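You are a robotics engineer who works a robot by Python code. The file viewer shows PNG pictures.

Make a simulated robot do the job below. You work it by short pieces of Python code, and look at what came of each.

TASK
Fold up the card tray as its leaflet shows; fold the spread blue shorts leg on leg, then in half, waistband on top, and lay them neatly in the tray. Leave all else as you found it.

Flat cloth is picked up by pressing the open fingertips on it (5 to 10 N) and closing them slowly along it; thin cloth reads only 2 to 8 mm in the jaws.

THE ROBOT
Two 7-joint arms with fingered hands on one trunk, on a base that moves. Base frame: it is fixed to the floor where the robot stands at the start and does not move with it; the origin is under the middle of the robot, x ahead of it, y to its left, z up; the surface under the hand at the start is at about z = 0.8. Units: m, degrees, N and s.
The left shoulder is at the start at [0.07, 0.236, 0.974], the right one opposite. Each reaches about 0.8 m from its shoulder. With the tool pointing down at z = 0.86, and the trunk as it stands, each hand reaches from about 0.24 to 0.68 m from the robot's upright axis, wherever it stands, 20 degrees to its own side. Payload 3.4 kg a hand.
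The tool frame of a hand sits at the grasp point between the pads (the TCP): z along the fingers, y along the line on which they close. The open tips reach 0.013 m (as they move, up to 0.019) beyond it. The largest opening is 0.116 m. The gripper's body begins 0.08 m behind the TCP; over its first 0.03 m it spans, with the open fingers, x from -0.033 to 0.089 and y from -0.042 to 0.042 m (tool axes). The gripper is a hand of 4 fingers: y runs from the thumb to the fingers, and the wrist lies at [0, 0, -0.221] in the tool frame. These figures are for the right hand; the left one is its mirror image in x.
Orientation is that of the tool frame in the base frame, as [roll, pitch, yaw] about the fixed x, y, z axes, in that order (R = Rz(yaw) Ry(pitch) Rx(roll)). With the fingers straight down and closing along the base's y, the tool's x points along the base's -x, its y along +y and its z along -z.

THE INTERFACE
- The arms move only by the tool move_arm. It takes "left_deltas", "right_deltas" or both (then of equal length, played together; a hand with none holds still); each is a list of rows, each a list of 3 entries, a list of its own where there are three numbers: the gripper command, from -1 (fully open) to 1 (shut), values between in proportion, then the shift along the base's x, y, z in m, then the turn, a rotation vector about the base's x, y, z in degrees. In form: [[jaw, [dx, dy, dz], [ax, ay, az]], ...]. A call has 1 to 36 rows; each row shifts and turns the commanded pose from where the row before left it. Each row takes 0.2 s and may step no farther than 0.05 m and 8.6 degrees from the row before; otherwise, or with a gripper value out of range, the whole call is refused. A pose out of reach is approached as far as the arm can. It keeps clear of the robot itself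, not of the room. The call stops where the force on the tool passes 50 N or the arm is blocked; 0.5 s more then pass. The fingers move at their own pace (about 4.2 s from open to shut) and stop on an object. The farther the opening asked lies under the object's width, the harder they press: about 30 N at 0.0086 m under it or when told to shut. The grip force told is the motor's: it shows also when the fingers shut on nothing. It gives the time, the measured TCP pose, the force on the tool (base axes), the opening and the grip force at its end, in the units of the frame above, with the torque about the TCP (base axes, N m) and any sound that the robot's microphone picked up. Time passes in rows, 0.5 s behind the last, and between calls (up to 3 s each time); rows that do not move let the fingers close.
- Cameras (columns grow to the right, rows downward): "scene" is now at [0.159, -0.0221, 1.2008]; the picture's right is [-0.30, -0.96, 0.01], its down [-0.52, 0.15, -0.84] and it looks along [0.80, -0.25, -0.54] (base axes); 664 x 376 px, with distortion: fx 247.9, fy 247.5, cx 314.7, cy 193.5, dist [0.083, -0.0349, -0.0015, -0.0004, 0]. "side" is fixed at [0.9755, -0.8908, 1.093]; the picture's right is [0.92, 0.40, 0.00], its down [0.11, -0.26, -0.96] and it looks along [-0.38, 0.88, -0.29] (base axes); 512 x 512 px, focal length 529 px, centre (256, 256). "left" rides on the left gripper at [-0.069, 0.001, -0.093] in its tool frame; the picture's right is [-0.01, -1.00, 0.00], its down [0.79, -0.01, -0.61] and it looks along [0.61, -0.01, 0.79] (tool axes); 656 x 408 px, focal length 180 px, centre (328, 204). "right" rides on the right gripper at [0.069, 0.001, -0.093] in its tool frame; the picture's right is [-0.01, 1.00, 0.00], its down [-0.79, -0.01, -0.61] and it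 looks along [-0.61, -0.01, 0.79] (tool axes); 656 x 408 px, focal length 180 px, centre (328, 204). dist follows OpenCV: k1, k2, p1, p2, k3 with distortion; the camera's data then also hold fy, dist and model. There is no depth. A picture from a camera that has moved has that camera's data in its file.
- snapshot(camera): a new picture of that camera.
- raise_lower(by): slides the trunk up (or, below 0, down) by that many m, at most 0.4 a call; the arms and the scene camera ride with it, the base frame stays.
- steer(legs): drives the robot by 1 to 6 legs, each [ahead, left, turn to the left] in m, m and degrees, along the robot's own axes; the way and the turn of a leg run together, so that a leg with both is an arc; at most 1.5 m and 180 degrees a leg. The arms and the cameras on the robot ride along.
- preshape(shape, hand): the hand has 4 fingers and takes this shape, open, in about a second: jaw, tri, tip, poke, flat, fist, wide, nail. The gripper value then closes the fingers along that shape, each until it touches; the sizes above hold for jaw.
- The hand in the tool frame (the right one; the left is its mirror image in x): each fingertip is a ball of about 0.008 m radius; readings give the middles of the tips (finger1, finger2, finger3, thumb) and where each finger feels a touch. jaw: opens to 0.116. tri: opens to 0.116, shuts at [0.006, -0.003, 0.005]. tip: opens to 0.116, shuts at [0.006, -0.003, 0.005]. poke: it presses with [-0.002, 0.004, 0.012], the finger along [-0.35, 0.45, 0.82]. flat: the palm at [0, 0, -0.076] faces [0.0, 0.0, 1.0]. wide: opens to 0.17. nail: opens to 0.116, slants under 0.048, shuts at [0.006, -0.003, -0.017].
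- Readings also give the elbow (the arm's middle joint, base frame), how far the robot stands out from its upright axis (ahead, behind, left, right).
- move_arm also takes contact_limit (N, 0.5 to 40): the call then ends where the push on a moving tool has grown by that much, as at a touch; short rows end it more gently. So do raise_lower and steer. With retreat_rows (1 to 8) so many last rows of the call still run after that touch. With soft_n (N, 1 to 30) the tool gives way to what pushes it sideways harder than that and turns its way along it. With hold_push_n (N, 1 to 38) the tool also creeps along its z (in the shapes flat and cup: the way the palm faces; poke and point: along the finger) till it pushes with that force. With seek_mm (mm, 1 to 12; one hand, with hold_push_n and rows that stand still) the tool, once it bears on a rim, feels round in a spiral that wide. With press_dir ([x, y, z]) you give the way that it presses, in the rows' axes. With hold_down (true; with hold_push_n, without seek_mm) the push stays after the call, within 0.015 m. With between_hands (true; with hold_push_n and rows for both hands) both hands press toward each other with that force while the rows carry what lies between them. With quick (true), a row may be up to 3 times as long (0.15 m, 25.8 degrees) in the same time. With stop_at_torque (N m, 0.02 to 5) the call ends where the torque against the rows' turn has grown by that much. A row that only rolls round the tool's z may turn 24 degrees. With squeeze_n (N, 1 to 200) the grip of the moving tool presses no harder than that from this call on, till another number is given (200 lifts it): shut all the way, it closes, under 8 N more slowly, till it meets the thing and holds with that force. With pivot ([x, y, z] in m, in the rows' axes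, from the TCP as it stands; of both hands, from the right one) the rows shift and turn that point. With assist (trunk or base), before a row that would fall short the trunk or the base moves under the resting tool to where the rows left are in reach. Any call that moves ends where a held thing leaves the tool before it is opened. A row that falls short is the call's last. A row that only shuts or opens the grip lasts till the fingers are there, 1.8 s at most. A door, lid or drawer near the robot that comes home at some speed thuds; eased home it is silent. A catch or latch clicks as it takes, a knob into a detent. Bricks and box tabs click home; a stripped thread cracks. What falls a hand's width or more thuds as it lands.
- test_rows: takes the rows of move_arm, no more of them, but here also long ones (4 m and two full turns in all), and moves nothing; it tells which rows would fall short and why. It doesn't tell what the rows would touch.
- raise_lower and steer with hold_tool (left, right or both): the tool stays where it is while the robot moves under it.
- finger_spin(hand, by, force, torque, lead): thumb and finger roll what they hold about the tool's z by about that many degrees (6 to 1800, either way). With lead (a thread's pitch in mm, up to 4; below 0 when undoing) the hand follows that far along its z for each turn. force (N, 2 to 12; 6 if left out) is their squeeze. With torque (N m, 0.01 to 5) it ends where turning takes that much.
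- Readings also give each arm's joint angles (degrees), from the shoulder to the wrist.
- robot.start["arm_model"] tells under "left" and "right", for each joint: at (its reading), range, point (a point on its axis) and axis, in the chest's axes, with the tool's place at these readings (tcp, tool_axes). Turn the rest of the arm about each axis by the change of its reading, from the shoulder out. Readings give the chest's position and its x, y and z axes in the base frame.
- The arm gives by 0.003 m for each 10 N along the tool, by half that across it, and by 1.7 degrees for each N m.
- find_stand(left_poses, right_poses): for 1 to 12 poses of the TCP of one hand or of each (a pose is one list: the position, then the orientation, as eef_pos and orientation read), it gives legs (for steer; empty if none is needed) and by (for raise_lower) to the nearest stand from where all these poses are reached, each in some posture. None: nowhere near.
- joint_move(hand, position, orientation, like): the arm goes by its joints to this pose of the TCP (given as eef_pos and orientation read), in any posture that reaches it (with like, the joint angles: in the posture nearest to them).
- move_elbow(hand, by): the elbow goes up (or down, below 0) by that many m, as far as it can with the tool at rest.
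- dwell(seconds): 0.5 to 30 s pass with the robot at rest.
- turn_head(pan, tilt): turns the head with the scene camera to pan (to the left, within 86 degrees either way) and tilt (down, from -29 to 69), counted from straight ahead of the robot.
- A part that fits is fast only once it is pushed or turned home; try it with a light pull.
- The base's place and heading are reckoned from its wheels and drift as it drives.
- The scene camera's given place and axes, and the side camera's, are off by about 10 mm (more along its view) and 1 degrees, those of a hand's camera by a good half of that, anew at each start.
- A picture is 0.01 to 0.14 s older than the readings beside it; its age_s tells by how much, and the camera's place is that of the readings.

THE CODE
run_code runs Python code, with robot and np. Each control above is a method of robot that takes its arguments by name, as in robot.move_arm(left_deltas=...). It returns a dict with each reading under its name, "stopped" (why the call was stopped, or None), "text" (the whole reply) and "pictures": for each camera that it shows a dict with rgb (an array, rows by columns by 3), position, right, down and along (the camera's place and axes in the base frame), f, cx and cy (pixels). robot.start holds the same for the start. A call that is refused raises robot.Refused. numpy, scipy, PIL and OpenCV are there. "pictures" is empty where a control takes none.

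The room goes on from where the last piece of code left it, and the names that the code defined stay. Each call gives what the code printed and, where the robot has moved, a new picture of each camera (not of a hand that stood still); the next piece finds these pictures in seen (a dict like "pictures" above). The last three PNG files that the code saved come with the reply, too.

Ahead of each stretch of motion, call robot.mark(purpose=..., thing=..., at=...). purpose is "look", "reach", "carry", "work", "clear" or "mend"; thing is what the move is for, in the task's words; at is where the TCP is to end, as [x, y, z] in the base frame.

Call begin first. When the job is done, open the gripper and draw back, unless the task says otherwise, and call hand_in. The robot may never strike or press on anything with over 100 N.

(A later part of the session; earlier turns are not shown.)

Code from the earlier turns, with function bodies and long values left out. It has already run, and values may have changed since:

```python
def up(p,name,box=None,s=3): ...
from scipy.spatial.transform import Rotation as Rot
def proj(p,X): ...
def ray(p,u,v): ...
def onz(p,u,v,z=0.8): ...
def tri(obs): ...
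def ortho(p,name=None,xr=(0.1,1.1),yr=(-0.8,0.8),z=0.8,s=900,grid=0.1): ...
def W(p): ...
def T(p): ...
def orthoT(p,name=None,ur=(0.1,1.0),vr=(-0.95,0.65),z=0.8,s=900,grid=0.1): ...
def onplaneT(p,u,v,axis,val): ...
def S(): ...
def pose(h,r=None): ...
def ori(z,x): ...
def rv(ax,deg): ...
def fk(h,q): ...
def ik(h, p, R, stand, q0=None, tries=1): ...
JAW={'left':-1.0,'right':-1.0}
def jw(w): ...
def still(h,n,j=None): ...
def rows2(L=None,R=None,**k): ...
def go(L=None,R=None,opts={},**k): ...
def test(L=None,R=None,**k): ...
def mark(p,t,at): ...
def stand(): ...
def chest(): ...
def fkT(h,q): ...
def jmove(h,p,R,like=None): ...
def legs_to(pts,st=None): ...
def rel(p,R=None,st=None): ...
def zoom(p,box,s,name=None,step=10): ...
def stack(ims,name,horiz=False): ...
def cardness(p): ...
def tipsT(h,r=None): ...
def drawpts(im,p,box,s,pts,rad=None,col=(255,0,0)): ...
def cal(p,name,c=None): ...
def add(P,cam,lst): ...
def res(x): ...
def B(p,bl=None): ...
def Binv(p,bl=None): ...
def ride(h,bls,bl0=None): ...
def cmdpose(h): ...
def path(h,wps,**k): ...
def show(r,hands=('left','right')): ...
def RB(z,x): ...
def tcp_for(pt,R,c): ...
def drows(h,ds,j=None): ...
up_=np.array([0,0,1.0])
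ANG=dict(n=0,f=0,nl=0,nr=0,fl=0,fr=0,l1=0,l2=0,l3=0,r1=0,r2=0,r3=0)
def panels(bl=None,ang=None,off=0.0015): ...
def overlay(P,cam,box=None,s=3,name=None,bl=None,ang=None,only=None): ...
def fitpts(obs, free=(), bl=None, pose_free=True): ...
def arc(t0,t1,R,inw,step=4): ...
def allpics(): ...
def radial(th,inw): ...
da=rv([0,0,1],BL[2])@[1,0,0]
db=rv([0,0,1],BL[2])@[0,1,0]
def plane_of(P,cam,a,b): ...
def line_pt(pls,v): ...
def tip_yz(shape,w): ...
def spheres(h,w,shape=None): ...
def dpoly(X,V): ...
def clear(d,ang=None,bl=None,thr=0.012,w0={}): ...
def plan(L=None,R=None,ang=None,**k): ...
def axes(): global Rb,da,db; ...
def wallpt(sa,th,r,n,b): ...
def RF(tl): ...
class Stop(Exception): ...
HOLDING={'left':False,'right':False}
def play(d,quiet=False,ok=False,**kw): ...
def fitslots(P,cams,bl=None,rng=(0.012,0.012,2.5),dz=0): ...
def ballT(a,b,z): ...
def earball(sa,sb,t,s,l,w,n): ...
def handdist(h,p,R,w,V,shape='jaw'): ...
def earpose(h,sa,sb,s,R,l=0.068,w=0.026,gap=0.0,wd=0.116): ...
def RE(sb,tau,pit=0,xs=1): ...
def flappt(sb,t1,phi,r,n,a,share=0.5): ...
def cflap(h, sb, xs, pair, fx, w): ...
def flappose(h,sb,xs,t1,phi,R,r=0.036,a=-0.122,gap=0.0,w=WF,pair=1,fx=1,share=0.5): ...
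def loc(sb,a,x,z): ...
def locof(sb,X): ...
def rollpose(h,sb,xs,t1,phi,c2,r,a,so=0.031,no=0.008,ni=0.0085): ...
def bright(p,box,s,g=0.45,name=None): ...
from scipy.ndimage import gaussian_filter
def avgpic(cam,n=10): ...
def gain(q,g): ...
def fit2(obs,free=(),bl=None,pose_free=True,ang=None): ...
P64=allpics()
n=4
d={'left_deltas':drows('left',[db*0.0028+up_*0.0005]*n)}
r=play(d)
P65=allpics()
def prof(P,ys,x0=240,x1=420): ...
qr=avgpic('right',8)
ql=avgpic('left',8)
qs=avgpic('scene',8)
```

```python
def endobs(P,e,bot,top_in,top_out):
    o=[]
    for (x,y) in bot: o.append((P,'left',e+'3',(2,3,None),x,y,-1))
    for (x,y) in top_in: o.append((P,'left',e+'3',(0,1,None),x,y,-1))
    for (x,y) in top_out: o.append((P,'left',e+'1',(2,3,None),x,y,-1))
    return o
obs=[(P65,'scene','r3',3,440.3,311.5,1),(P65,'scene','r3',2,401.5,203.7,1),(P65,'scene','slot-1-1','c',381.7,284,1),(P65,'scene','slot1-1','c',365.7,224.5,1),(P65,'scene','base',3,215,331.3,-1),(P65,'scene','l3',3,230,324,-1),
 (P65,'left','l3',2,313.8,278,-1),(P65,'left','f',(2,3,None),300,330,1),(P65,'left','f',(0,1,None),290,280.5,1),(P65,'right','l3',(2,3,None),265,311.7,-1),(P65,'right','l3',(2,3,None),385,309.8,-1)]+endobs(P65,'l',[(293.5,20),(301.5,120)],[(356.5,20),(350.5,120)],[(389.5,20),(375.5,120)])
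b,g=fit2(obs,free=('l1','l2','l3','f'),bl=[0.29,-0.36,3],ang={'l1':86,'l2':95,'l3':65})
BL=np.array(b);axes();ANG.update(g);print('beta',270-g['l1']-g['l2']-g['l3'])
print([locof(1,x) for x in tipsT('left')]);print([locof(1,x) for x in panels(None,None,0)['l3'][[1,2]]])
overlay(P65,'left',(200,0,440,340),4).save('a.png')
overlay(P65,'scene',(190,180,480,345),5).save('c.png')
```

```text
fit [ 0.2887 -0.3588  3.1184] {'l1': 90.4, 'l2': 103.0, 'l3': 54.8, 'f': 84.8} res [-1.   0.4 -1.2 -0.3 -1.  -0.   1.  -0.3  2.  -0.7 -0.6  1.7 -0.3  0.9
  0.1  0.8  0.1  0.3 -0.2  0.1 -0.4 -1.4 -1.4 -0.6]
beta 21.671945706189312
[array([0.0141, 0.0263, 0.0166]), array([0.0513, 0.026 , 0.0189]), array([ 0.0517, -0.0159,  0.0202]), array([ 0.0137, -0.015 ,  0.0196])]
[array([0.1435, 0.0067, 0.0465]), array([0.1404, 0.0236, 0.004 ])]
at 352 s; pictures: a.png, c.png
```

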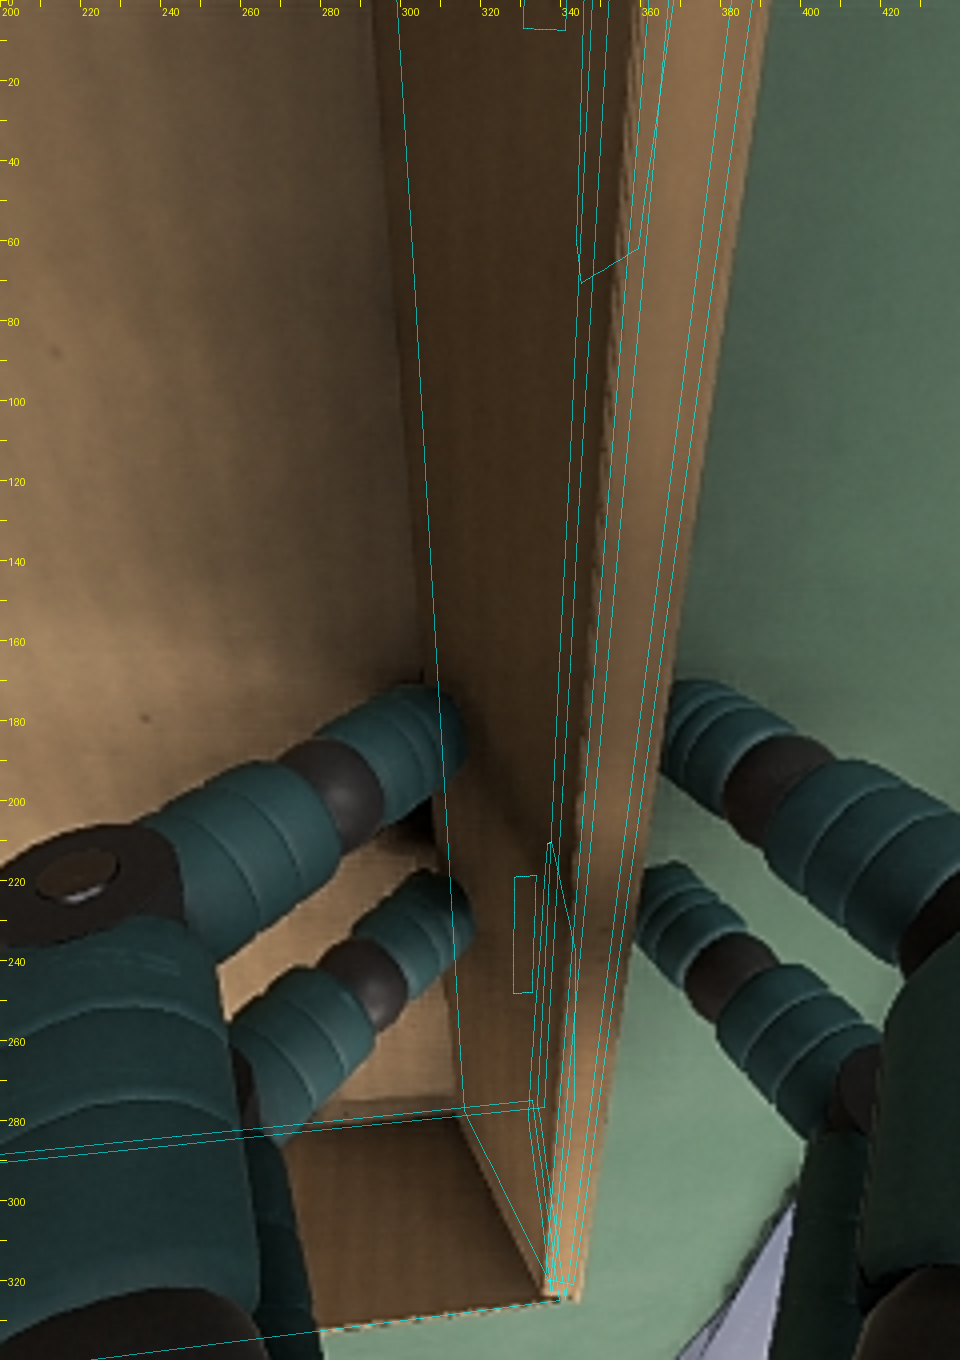

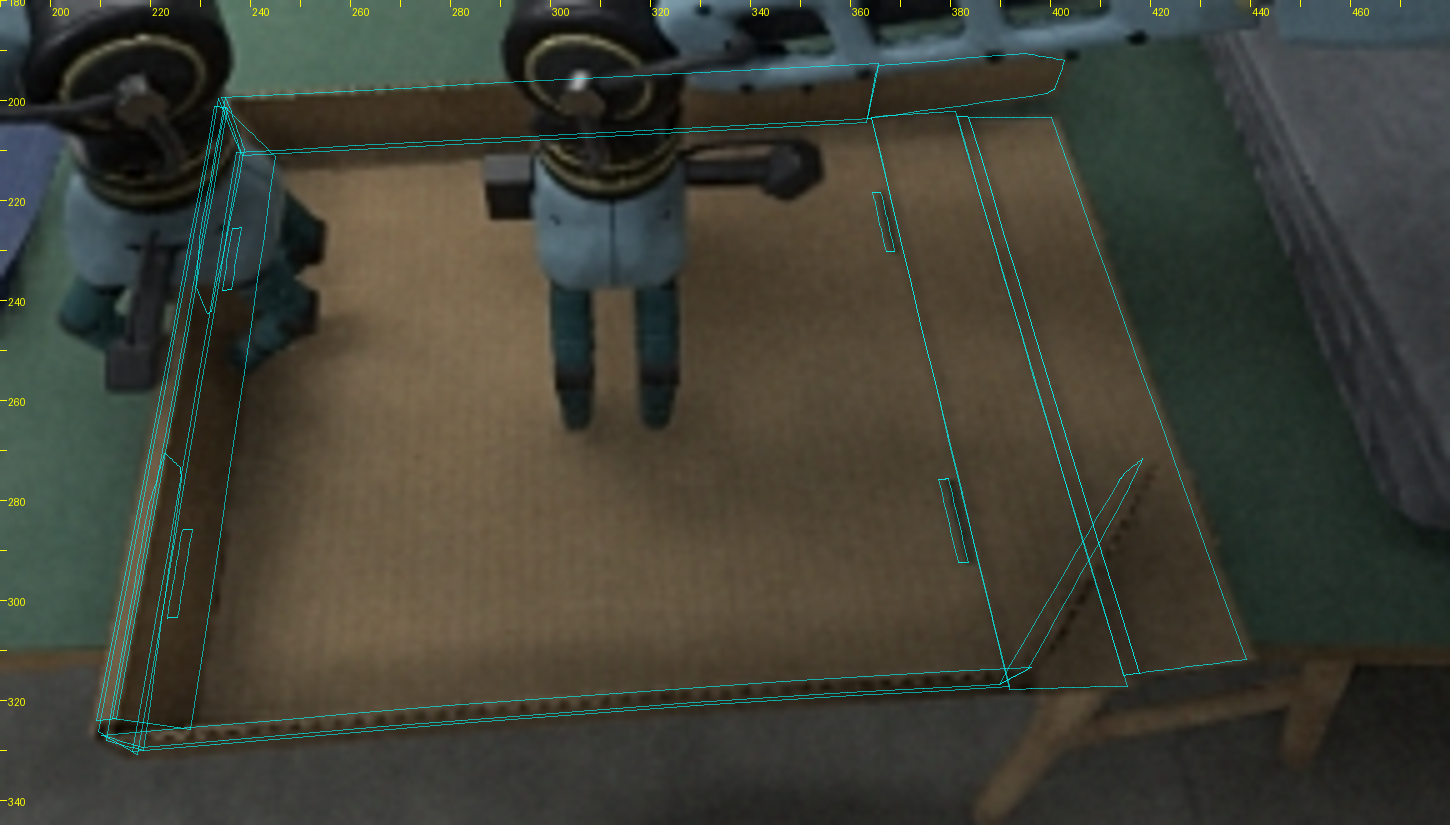

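```python
ims=[]
for nm in ('P56','P58','P59','P64','P65'):
    P=globals()[nm];p=cal(P['left'],'left');xc={'P56':340,'P58':327,'P59':332,'P64':320,'P65':336}[nm]
    ims.append(zoom(p,(xc-16,300,xc+16,336),10))
stack(ims,'a.png',horiz=True)
obs2=obs[:11]+[(P65,'left','l3',(2,3,None),293.5,20,-1),(P65,'left','l3',(2,3,None),301.5,120,-1),(P65,'left','l2',(2,3,None),356.5,20,-1),(P65,'left','l2',(2,3,None),350.5,120,-1),(P65,'left','l1',(2,3,None),389.5,20,-1),(P65,'left','l1',(2,3,None),375.5,120,-1),(P65,'left','l2',2,335.6,323.8,-1),(P65,'left','l1',2,345,324.8,-1)]
b,g=fit2(obs2,free=('l1','l2','l3','f'),ang={'l1':88,'l2':90,'l3':68})
print('beta',270-g['l1']-g['l2']-g['l3'],[locof(1,x) for x in panels(b,g,0)['l3'][[1,2]]])
qs=avgpic('side',12);zoom(gain(qs,2.2),(20,215,200,265),8,'b.png')
```

```text
fit [ 0.2888 -0.3587  3.177 ] {'l1': 91.2, 'l2': 102.2, 'l3': 55.7, 'f': 84.8} res [-1.   0.2 -1.4 -0.4 -1.1 -0.2  0.9 -0.3  2.  -0.6 -0.5  1.7 -0.2  0.6
  0.1  0.8  0.3  0.5 -0.1  0.1 -1.2 -0.2  0.2  0.9 -0.1 -0.2 -0.7 -0.2]
beta 20.839543276853306 [array([0.1435, 0.0071, 0.0465]), array([0.1404, 0.0234, 0.0038])]
at 352 s; pictures: a.png, b.png
```

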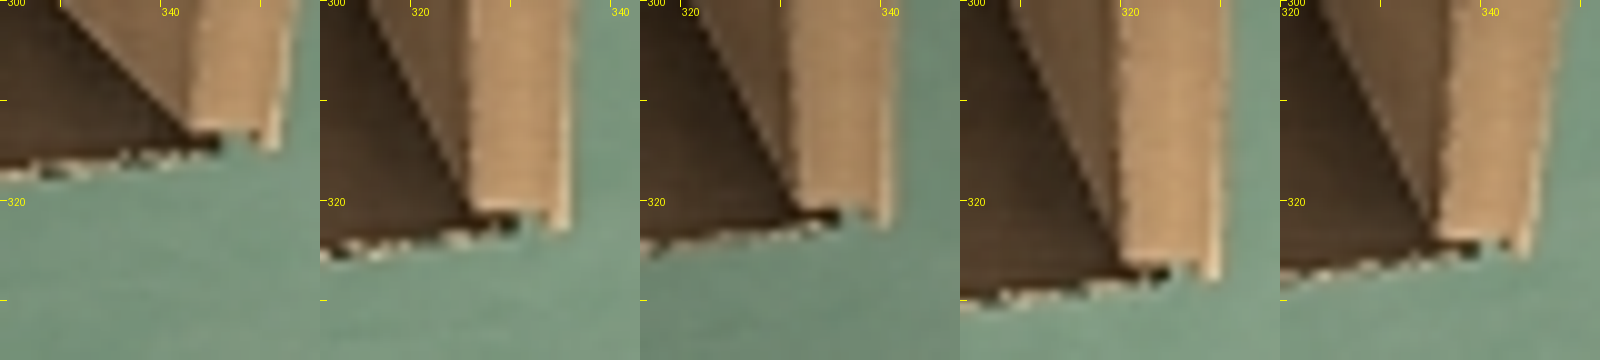

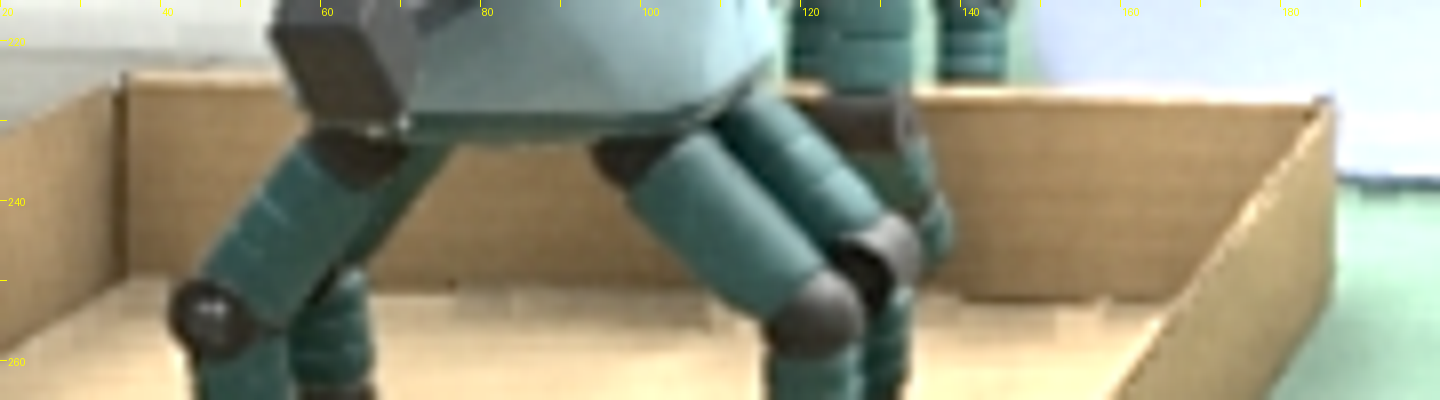

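```python
BL=np.array(b);axes();ANG.update(g)
s=robot.snapshot(camera='left');print([k for k in s]);print(s['text'][:1500])
r=robot.dwell(seconds=0.5);show(r);print(r['left_fingertips'],r['right_fingertips']);print([locof(1,x) for x in tipsT('left')],locof(1,pose('left')[0]),np.round(T(r['left_wrist_torque']),2))
```

```text
['stopped', 'text', 'taken', 'pictures']
taken
t 352.6 stopped: None
  left p [ 0.3121 -0.1883  0.8243] B [0.0327 0.1689] z [-0.    0.1  -0.99] x [1.   0.06 0.  ] F [  0.2 -13.9  -1.5] w 0.0316 g 0.1 q [89, 47, -113, 110, -102, 73, 159] el [0.17 0.03 1.16]
  right p [ 0.3223 -0.38    0.8152] B [ 0.0323 -0.0231] z [ 0.    0.01 -1.  ] x [ 0.05 -1.   -0.01] F [-0.   6.5 32.9] w 0.0894 g 0.0 q [89, 11, -114, 89, -91, 66, 76] el [ 0.24 -0.65  1.16]
   left_mean force : [5.14, -15.13, -3.12]
   left_touch : [[-0.0185, 0.0124, 0.0052], [0.0191, 0.0118, 0.0049], None, None]
   right_mean force : [-2.04, 6.66, 33.06]
   right_touch : [[0.0209, 0.0595, 0.0114], [-0.0168, 0.0593, 0.0124], [-0.0176, -0.0577, 0.012], [0.0191, -0.0591, 0.0126]]
[[-0.0191, 0.0184, 0.0027], [0.0186, 0.0184, 0.0031], [0.0191, -0.0255, 0.0043], [-0.0189, -0.0246, 0.0048]] [[0.0192, 0.0549, 0.0046], [-0.0186, 0.0536, 0.0045], [-0.0189, -0.0532, 0.0049], [0.0188, -0.0535, 0.0037]]
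[array([0.0137, 0.0272, 0.0177]), array([0.0514, 0.0271, 0.0174]), array([ 0.0518, -0.0167,  0.0207]), array([ 0.0138, -0.0158,  0.02  ])] [0.0327 0.0091 0.0223] [-0.07  0.01  0.  ]
at 353 s; pictures: scene, side
```

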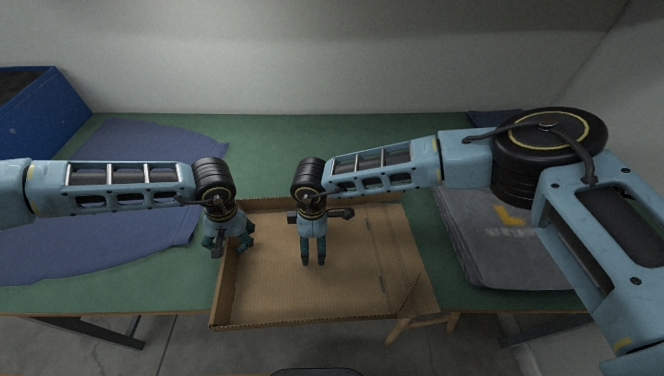

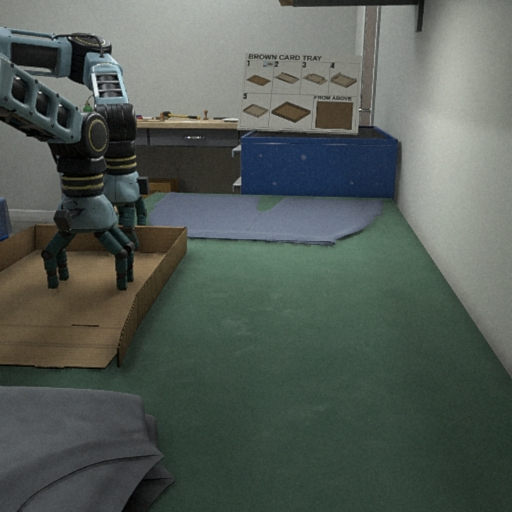

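```python
rows=[[jw(w),W(-db*0.0017).tolist(),[0,0,0]] for w in (0.028,0.0245,0.021)]
mark('work','card tray: left inner wall',pose('left')[0]-db*0.001)
r=play({'left_deltas':rows},squeeze_n=200)
print([locof(1,x) for x in tipsT('left')],r['left_fingertips'])
if sum(t is not None for t in r.get('left_touch',[]))>=2:
    r=robot.move_arm(left_deltas=still('left',1,1.0));JAW['left']=1.0;show(r,['left'])
    print([locof(1,x) for x in tipsT('left')],r['left_fingertips'])
P66=allpics()
overlay(P66,'left',(200,0,440,340),4).save('a.png')
```

```text
t 353.9 stopped: None
  left p [ 0.312  -0.1897  0.8248] B [0.0325 0.1675] z [-0.    0.11 -0.99] x [1.   0.06 0.  ] F [ 0.8 -3.4  0.5] w 0.0262 g 7.9 q [90, 46, -114, 110, -101, 73, 160] el [0.17 0.03 1.16]
   left_touch : [[-0.0187, 0.0114, 0.0052], [0.0192, 0.0116, 0.0063], [0.0186, -0.011, 0.0019], None]
   right_touch : [[0.0201, 0.0579, 0.0122], [-0.0168, 0.0577, 0.0116], [-0.0169, -0.0567, 0.0114], [0.0191, -0.057, 0.0126]]
[array([0.0138, 0.0273, 0.0174]), array([0.052 , 0.0268, 0.0183]), array([ 0.0507, -0.0066,  0.0224]), array([ 0.0134, -0.0072,  0.0225])] [[-0.0188, 0.0172, 0.0036], [0.0194, 0.0167, 0.0028], [0.0182, -0.0169, 0.0022], [-0.019, -0.0177, 0.0022]]
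t 354.7 stopped: None
  left p [ 0.312  -0.19    0.8245] B [0.0325 0.1672] z [-0.    0.1  -0.99] x [1.   0.06 0.  ] F [ 0.9 -3.3  0.2] w 0.0255 g 13.9 q [90, 46, -114, 110, -102, 73, 160] el [0.17 0.03 1.16]
   left_mean force : [1.88, -3.24, 0.38]
   left_touch : [[-0.0194, 0.0106, 0.0064], [0.0189, 0.0113, 0.0063], [0.0193, -0.0105, 0.002], [-0.019, -0.0109, 0.0025]]
   right_mean force : [-1.73, 1.98, 35.0]
   right_touch : [[0.0192, 0.0568, 0.0124], [-0.0183, 0.055, 0.0125], [-0.018, -0.0557, 0.0123], [0.021, -0.0553, 0.0121]]
[array([0.0135, 0.0263, 0.0183]), array([0.051 , 0.0266, 0.0179]), array([ 0.0514, -0.0063,  0.0225]), array([ 0.013 , -0.0067,  0.0213])] [[-0.0191, 0.0157, 0.0025], [0.0184, 0.0162, 0.003], [0.019, -0.017, 0.0018], [-0.0194, -0.0174, 0.003]]
at 355 s; pictures: scene, right, left, side, a.png
```

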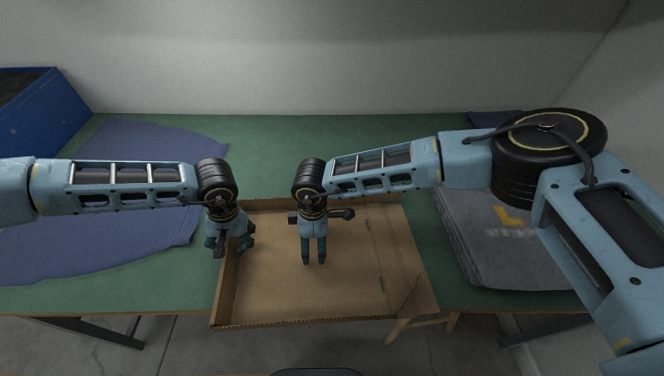

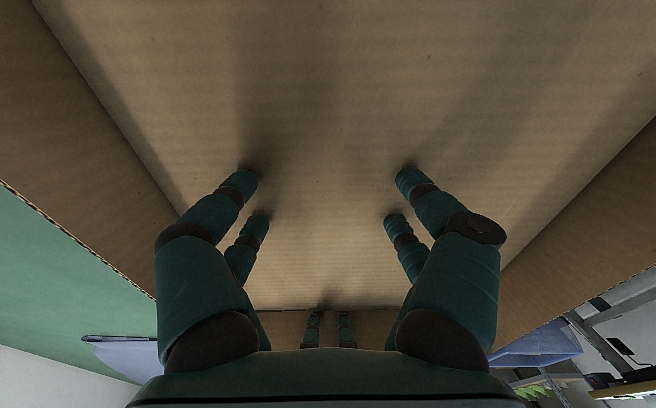

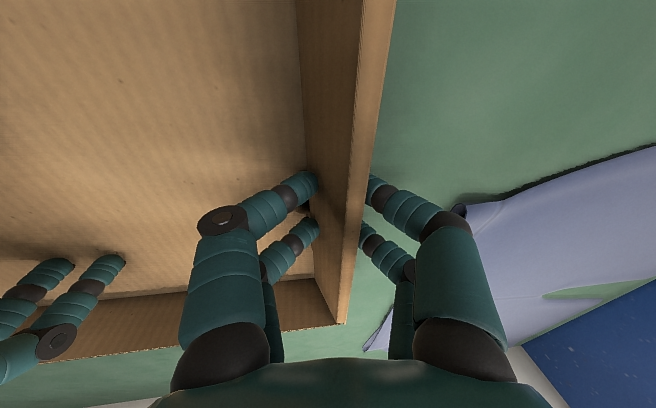

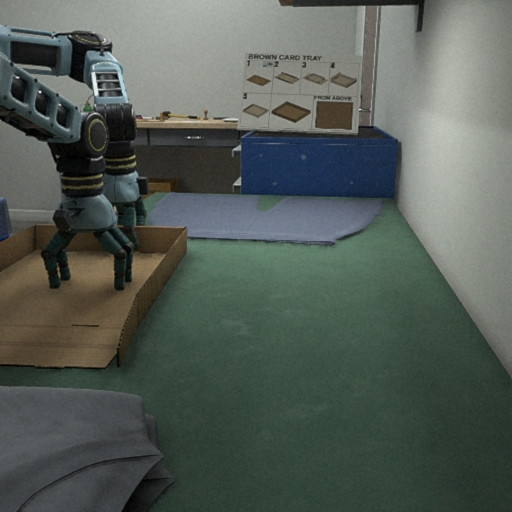

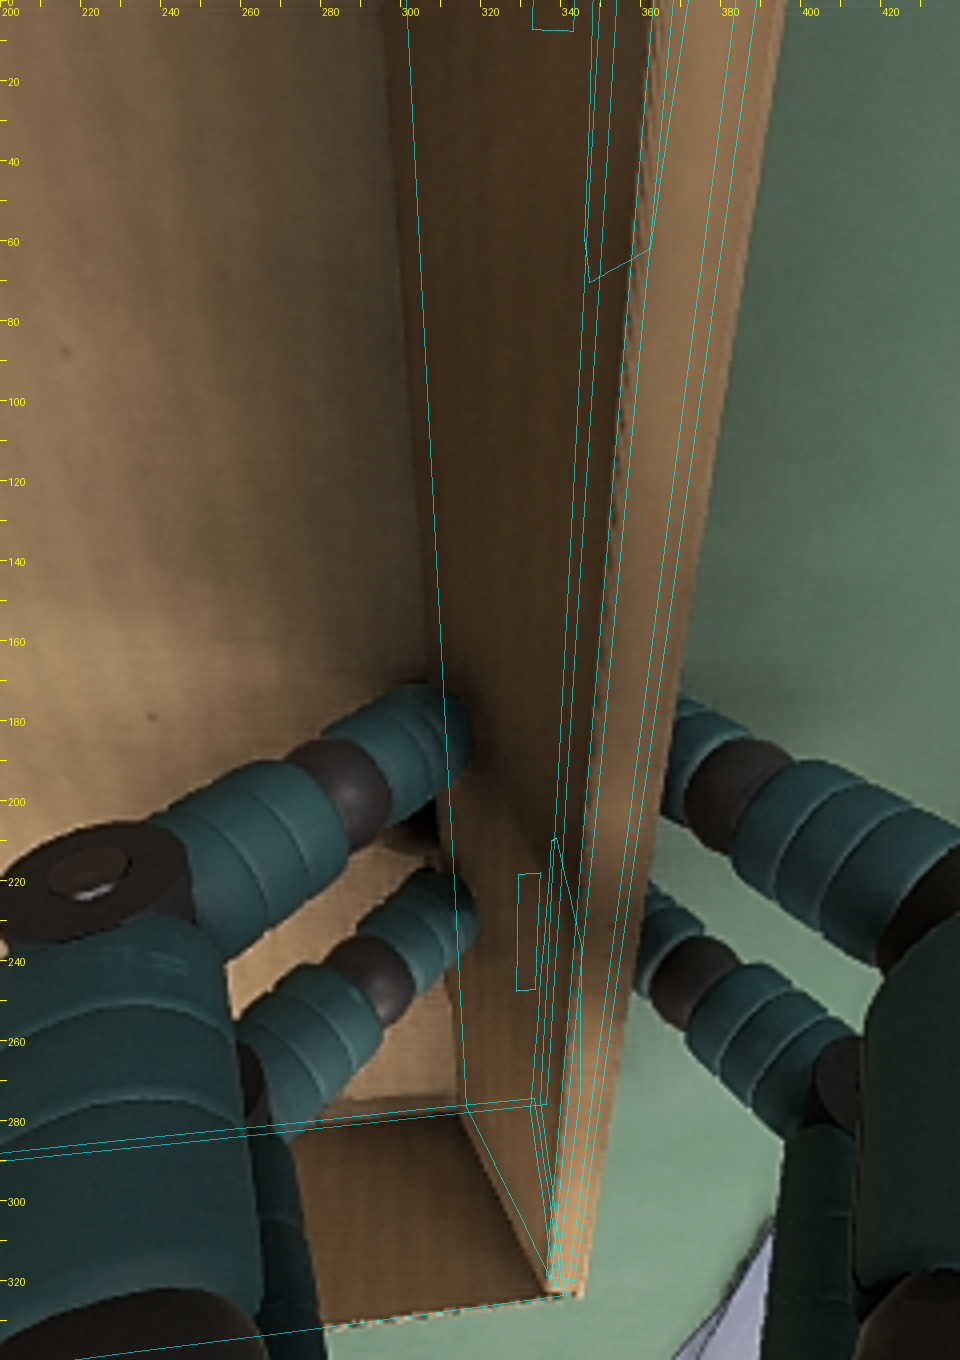

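```python
r=robot.move_arm(left_deltas=still('left',3,1.0));show(r,['left'])
print([locof(1,x) for x in tipsT('left')],r['left_fingertips'])
qr=avgpic('right',8);zoom(gain(qr,1.8),(240,290,420,330),8,'a.png')
```

```text
t 356.9 stopped: None
  left p [ 0.3118 -0.1861  0.8225] B [0.0326 0.1711] z [-0.01  0.11 -0.99] x [1.   0.06 0.  ] F [ 0.3  6.7 -4.1] w 0.0211 g 30.2 q [89, 46, -114, 110, -102, 73, 160] el [0.17 0.03 1.16]
   left_mean force : [0.39, 0.33, -0.65]
   left_touch : [[-0.019, 0.0029, 0.0002], [0.0191, 0.003, 0.0007], [0.0185, -0.0073, 0.0006], [-0.0188, -0.0064, 0.0]]
   right_mean force : [-1.43, -0.33, 37.06]
   right_touch : [[0.0184, 0.0555, 0.0131], [-0.0186, 0.0541, 0.0132], [-0.0184, -0.0535, 0.0133], [0.0186, -0.0537, 0.0131]]
[array([0.0139, 0.0147, 0.0191]), array([0.0509, 0.0151, 0.0184]), array([ 0.0509, -0.0046,  0.0208]), array([ 0.0136, -0.0049,  0.0203])] [[-0.0187, 0.0077, 0.0005], [0.0183, 0.0085, 0.0012], [0.0184, -0.0113, 0.001], [-0.0189, -0.0119, 0.0015]]
at 357 s; pictures: scene, left, side, a.png
```

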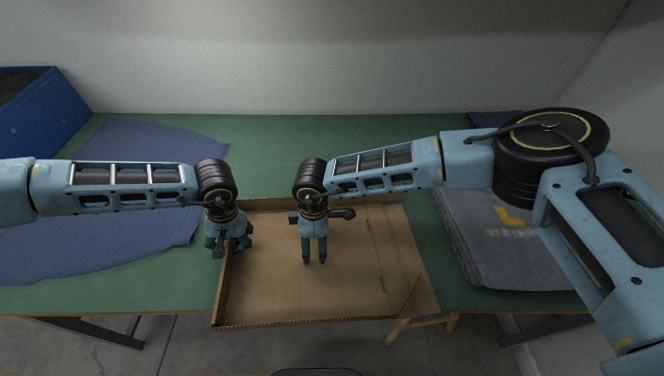

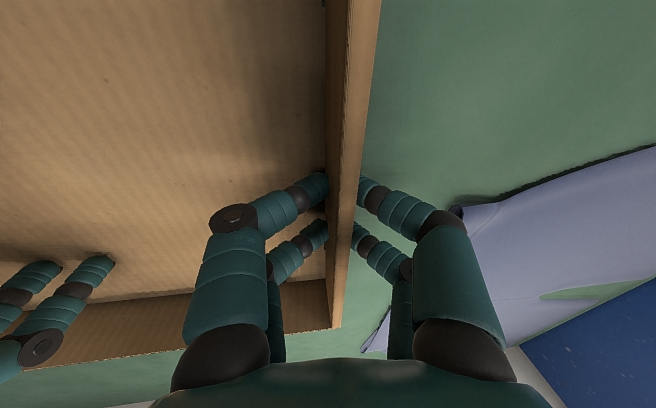

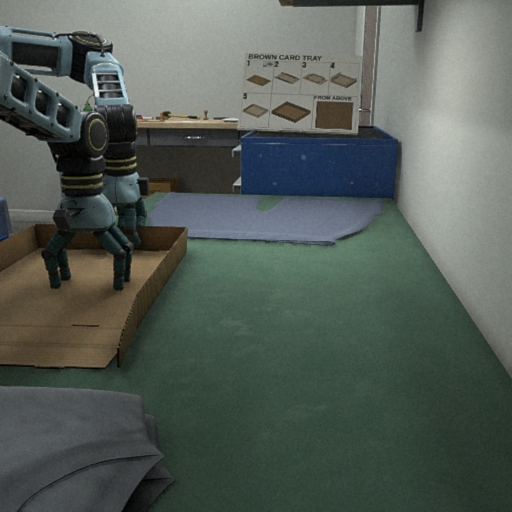

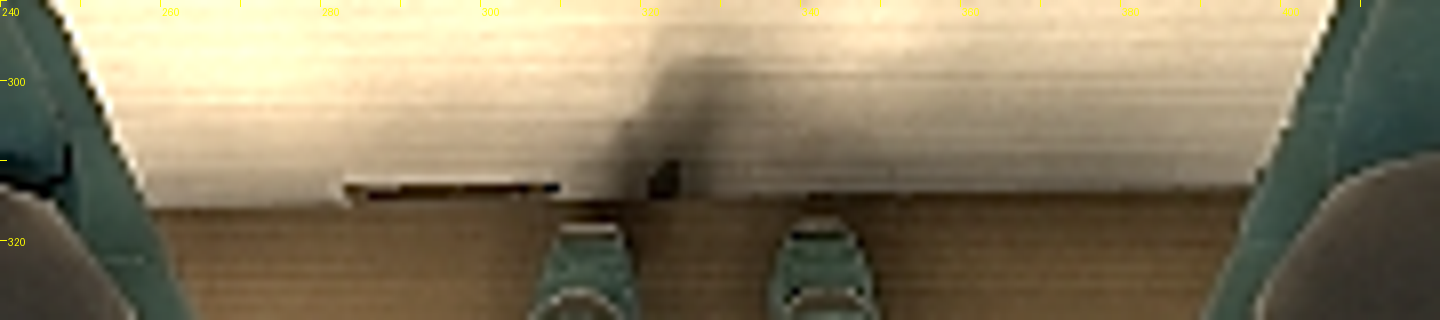

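```python
print(S()['text'][-700:])
ql=avgpic('left',8);zoom(gain(ql,2.0),(290,0,400,110),8,'a.png');zoom(gain(ql,2.0),(290,230,380,340),8,'b.png')
qs=avgpic('scene',8);zoom(gain(qs,1.8),(200,250,270,340),10,'c.png')
```

```text
l
right_fingertips: [[0.0187, 0.0491, 0.0046], [-0.0198, 0.049, 0.0055], [-0.0187, -0.0496, 0.0058], [0.019, -0.0497, 0.0053]]
right_touch: [[0.0184, 0.0555, 0.0131], [-0.0186, 0.0541, 0.0132], [-0.0184, -0.0535, 0.0133], [0.0186, -0.0537, 0.0131]]
right_joint angles: [88.6, 11.3, -113.8, 89.4, -91.2, 65.6, 76.2]
right_elbow: [0.42, -0.551, 1.158]
left joints allow a turn about the tool's z of: [330.0, -10.0]
trunk travel left (down, up): [-0.681, 0.259]
robot x, y, heading: [0.0124, -0.3999, 17.3]
stands out: [0.5, 0.26, 0.49, 0.33]
chest position: [0.0127, -0.3993, 1.1801]
chest axes: [[0.9544, 0.2986, 0.0005], [-0.2986, 0.9544, -0.0021], [-0.0011, 0.0019, 1.0]]
head pan, tilt: [0.0, 51.9]
at 357 s; pictures: a.png, b.png, c.png
```

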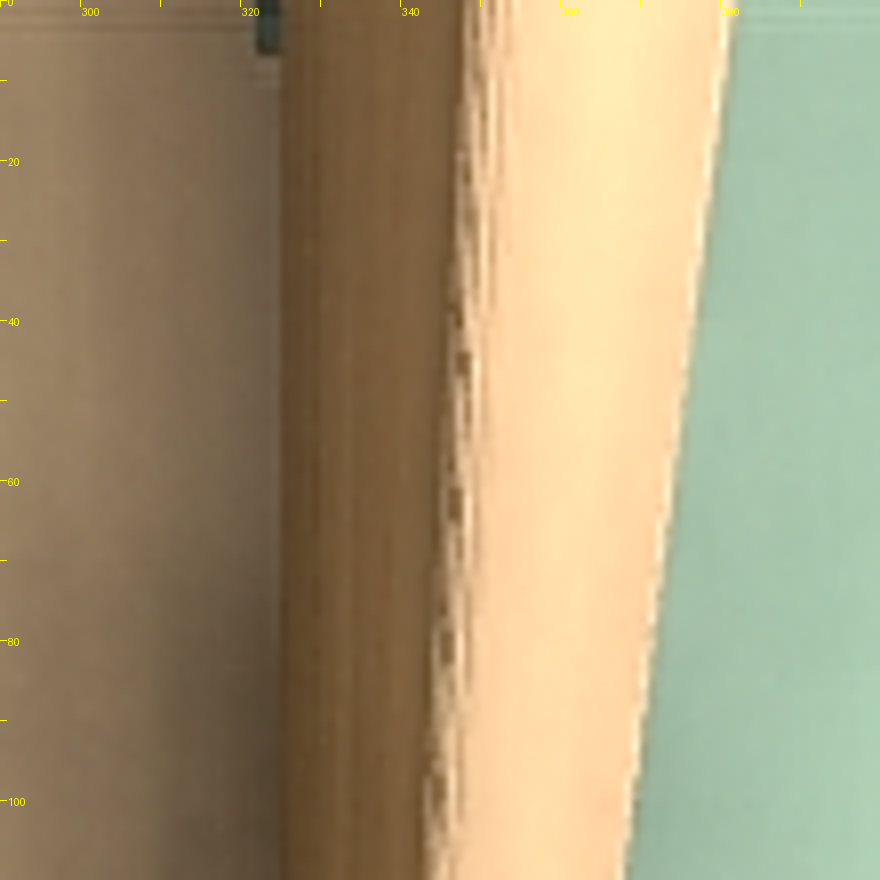

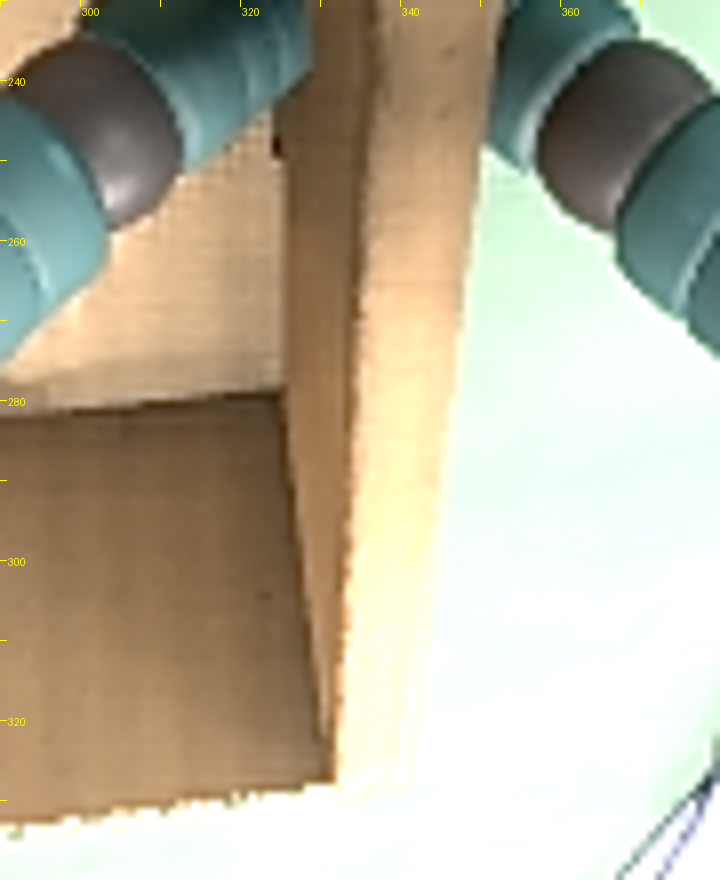

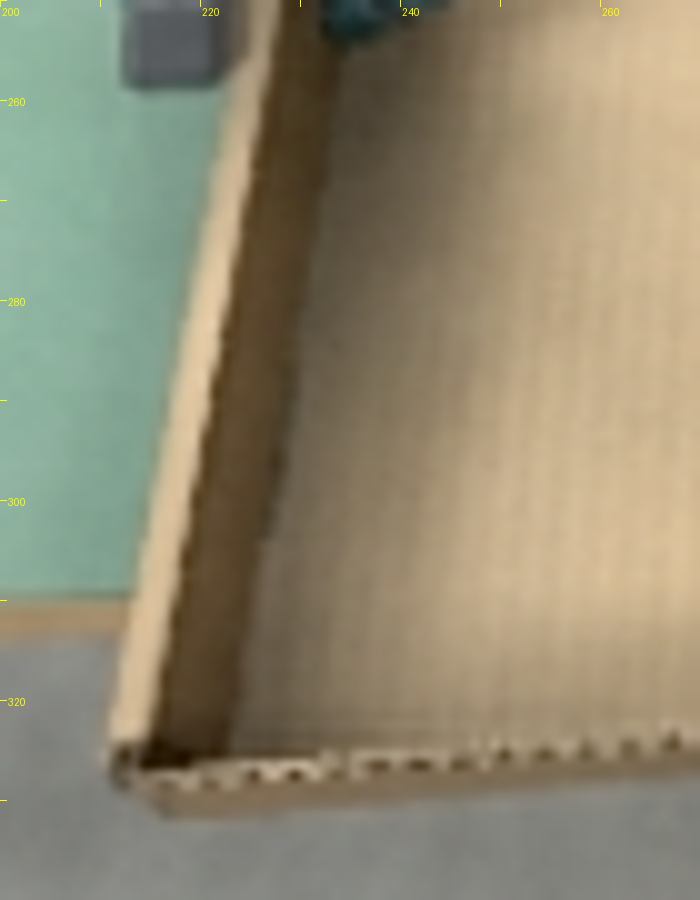

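```python
HOLDING['left']=True
mark('work','card tray: left tabs',pose('left')[0]-up_*0.003)
r=robot.move_arm(left_deltas=drows('left',[-up_*0.0025+db*0.0005]*4,1.0));show(r,['left','right'])
print([locof(1,x) for x in tipsT('left')]);print([l for l in r['text'].split('\n') if 'ound' in l or 'lick' in l or 'heard' in l])
qr=avgpic('right',8);zoom(gain(qr,1.8),(240,290,420,330),8,'a.png')
ql=avgpic('left',8);zoom(gain(ql,1.5),(290,230,380,340),8,'b.png')
```

```text
t 358.3 stopped: None
  left p [ 0.3119 -0.1861  0.8214] B [0.0327 0.171 ] z [-0.    0.11 -0.99] x [1.   0.06 0.  ] F [-1.7  4.5 13.2] w 0.0214 g 29.7 q [89, 46, -114, 109, -102, 73, 160] el [0.17 0.03 1.16]
  right p [ 0.3211 -0.3808  0.816 ] B [ 0.031  -0.0239] z [ 0.  0. -1.] x [ 0.05 -1.    0.  ] F [ 1.4  0.8 35.7] w 0.085 g 0.0 q [88, 11, -114, 89, -91, 66, 76] el [ 0.24 -0.65  1.16]
   left_touch : [[-0.0191, 0.0027, 0.0006], [0.0193, 0.0029, 0.001], [0.0198, -0.0069, -0.0006], [-0.0191, -0.0072, 0.001]]
   right_touch : [[0.0188, 0.0543, 0.0125], [-0.0191, 0.0543, 0.0135], None, [0.0199, -0.0552, 0.0131]]
[array([0.0136, 0.0133, 0.0182]), array([0.051 , 0.0151, 0.0173]), array([ 0.0518, -0.0041,  0.0195]), array([ 0.0135, -0.0044,  0.0216])]
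[]
at 358 s; pictures: scene, side, a.png, b.png
```

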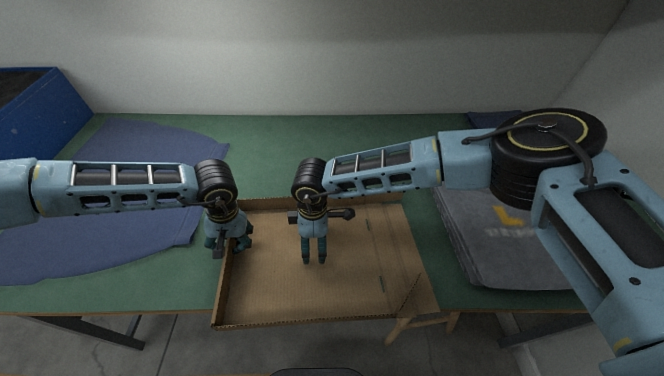

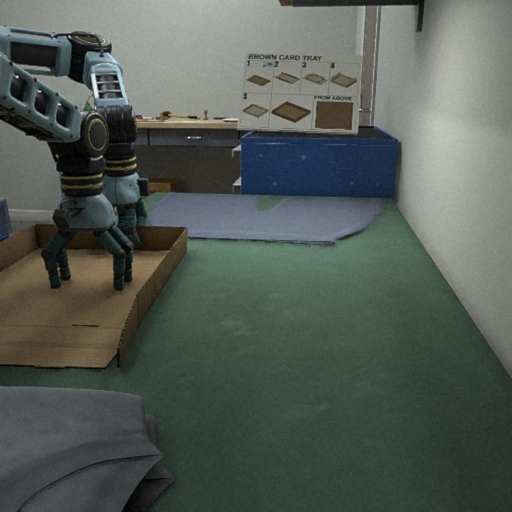

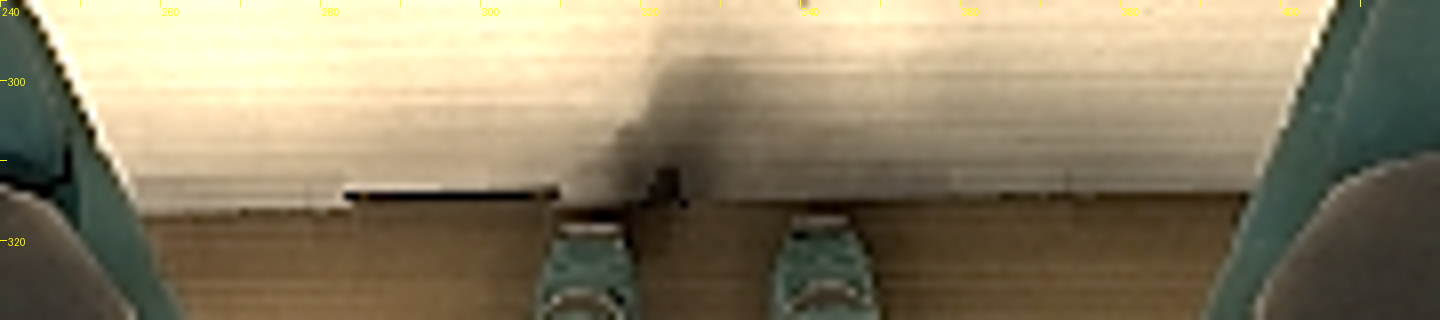

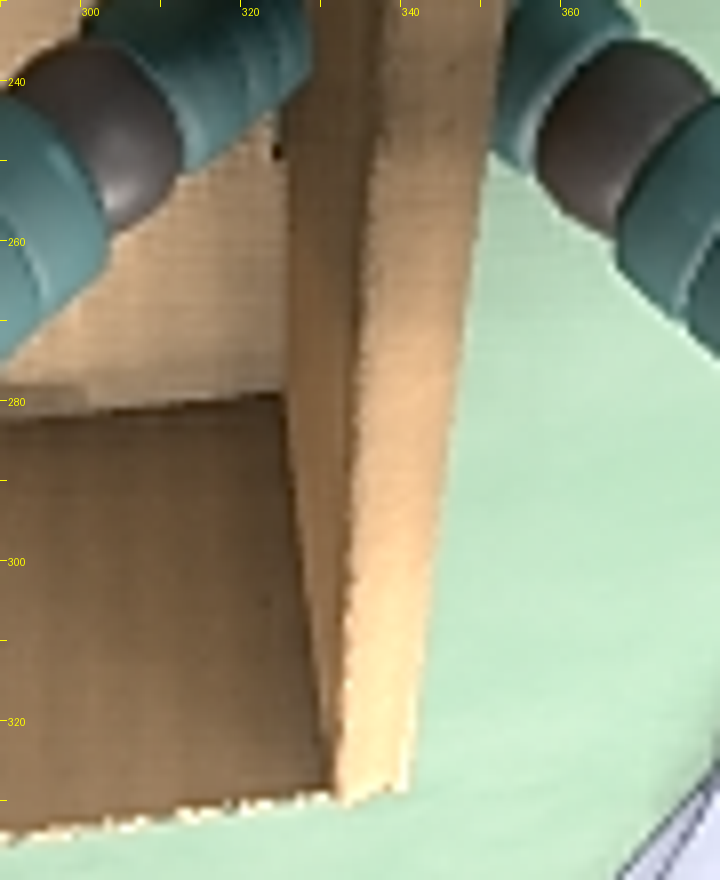

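```python
pc_,Rc_=cmdpose('left');co=np.array([0,-0.0115,0.001])
rot=np.degrees(Rot.from_matrix(rv(da,1.5)).as_rotvec())
rows=[[1.0,W(-up_*0.0004).tolist(),W(rot).tolist()] for _ in range(4)]
print(np.round(rv(da,6)@Rc_,2)[:,2])
r=robot.move_arm(left_deltas=rows,squeeze_n=12);show(r,['left','right'])
print([locof(1,x) for x in tipsT('left')]);print(r['text'].split('head pan')[1])
qr=avgpic('right',8);zoom(gain(qr,1.8),(240,290,420,330),8,'a.png')
ql=avgpic('left',8);stack([zoom(gain(ql,1.5),(290,230,380,340),6),zoom(gain(ql,1.8),(290,0,400,110),6)],'b.png',horiz=True)
```

```text
[-0.01  0.21 -0.98]
t 359.8 stopped: None
  left p [ 0.3122 -0.1868  0.8198] B [0.0329 0.1703] z [-0.01  0.21 -0.98] x [1.   0.06 0.  ] F [-2.   1.8 12.8] w 0.0218 g 11.7 q [89, 41, -115, 107, -103, 78, 163] el [0.19 0.01 1.16]
  right p [ 0.3208 -0.3806  0.8157] B [ 0.0308 -0.0237] z [-0.   -0.01 -1.  ] x [ 0.05 -1.    0.01] F [ 1.   2.2 35.4] w 0.086 g 0.0 q [88, 10, -114, 88, -91, 66, 76] el [ 0.24 -0.65  1.16]
   left_touch : [[-0.0191, 0.0017, 0.0018], [0.0183, 0.0027, 0.0017], [0.0193, -0.008, -0.0011], [-0.0194, -0.0084, 0.0001]]
   right_touch : [[0.016, 0.0537, 0.0117], None, [-0.02, -0.0569, 0.0124], [0.0168, -0.0559, 0.0119]]
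   heard : click, click
[array([0.0138, 0.0147, 0.0145]), array([0.0513, 0.0156, 0.0148]), array([ 0.0516, -0.0054,  0.0197]), array([ 0.0136, -0.0056,  0.0185])]
, tilt: [0.0, 51.9]
heard: click, click
at 360 s; pictures: scene, right, left, side, a.png, b.png
```

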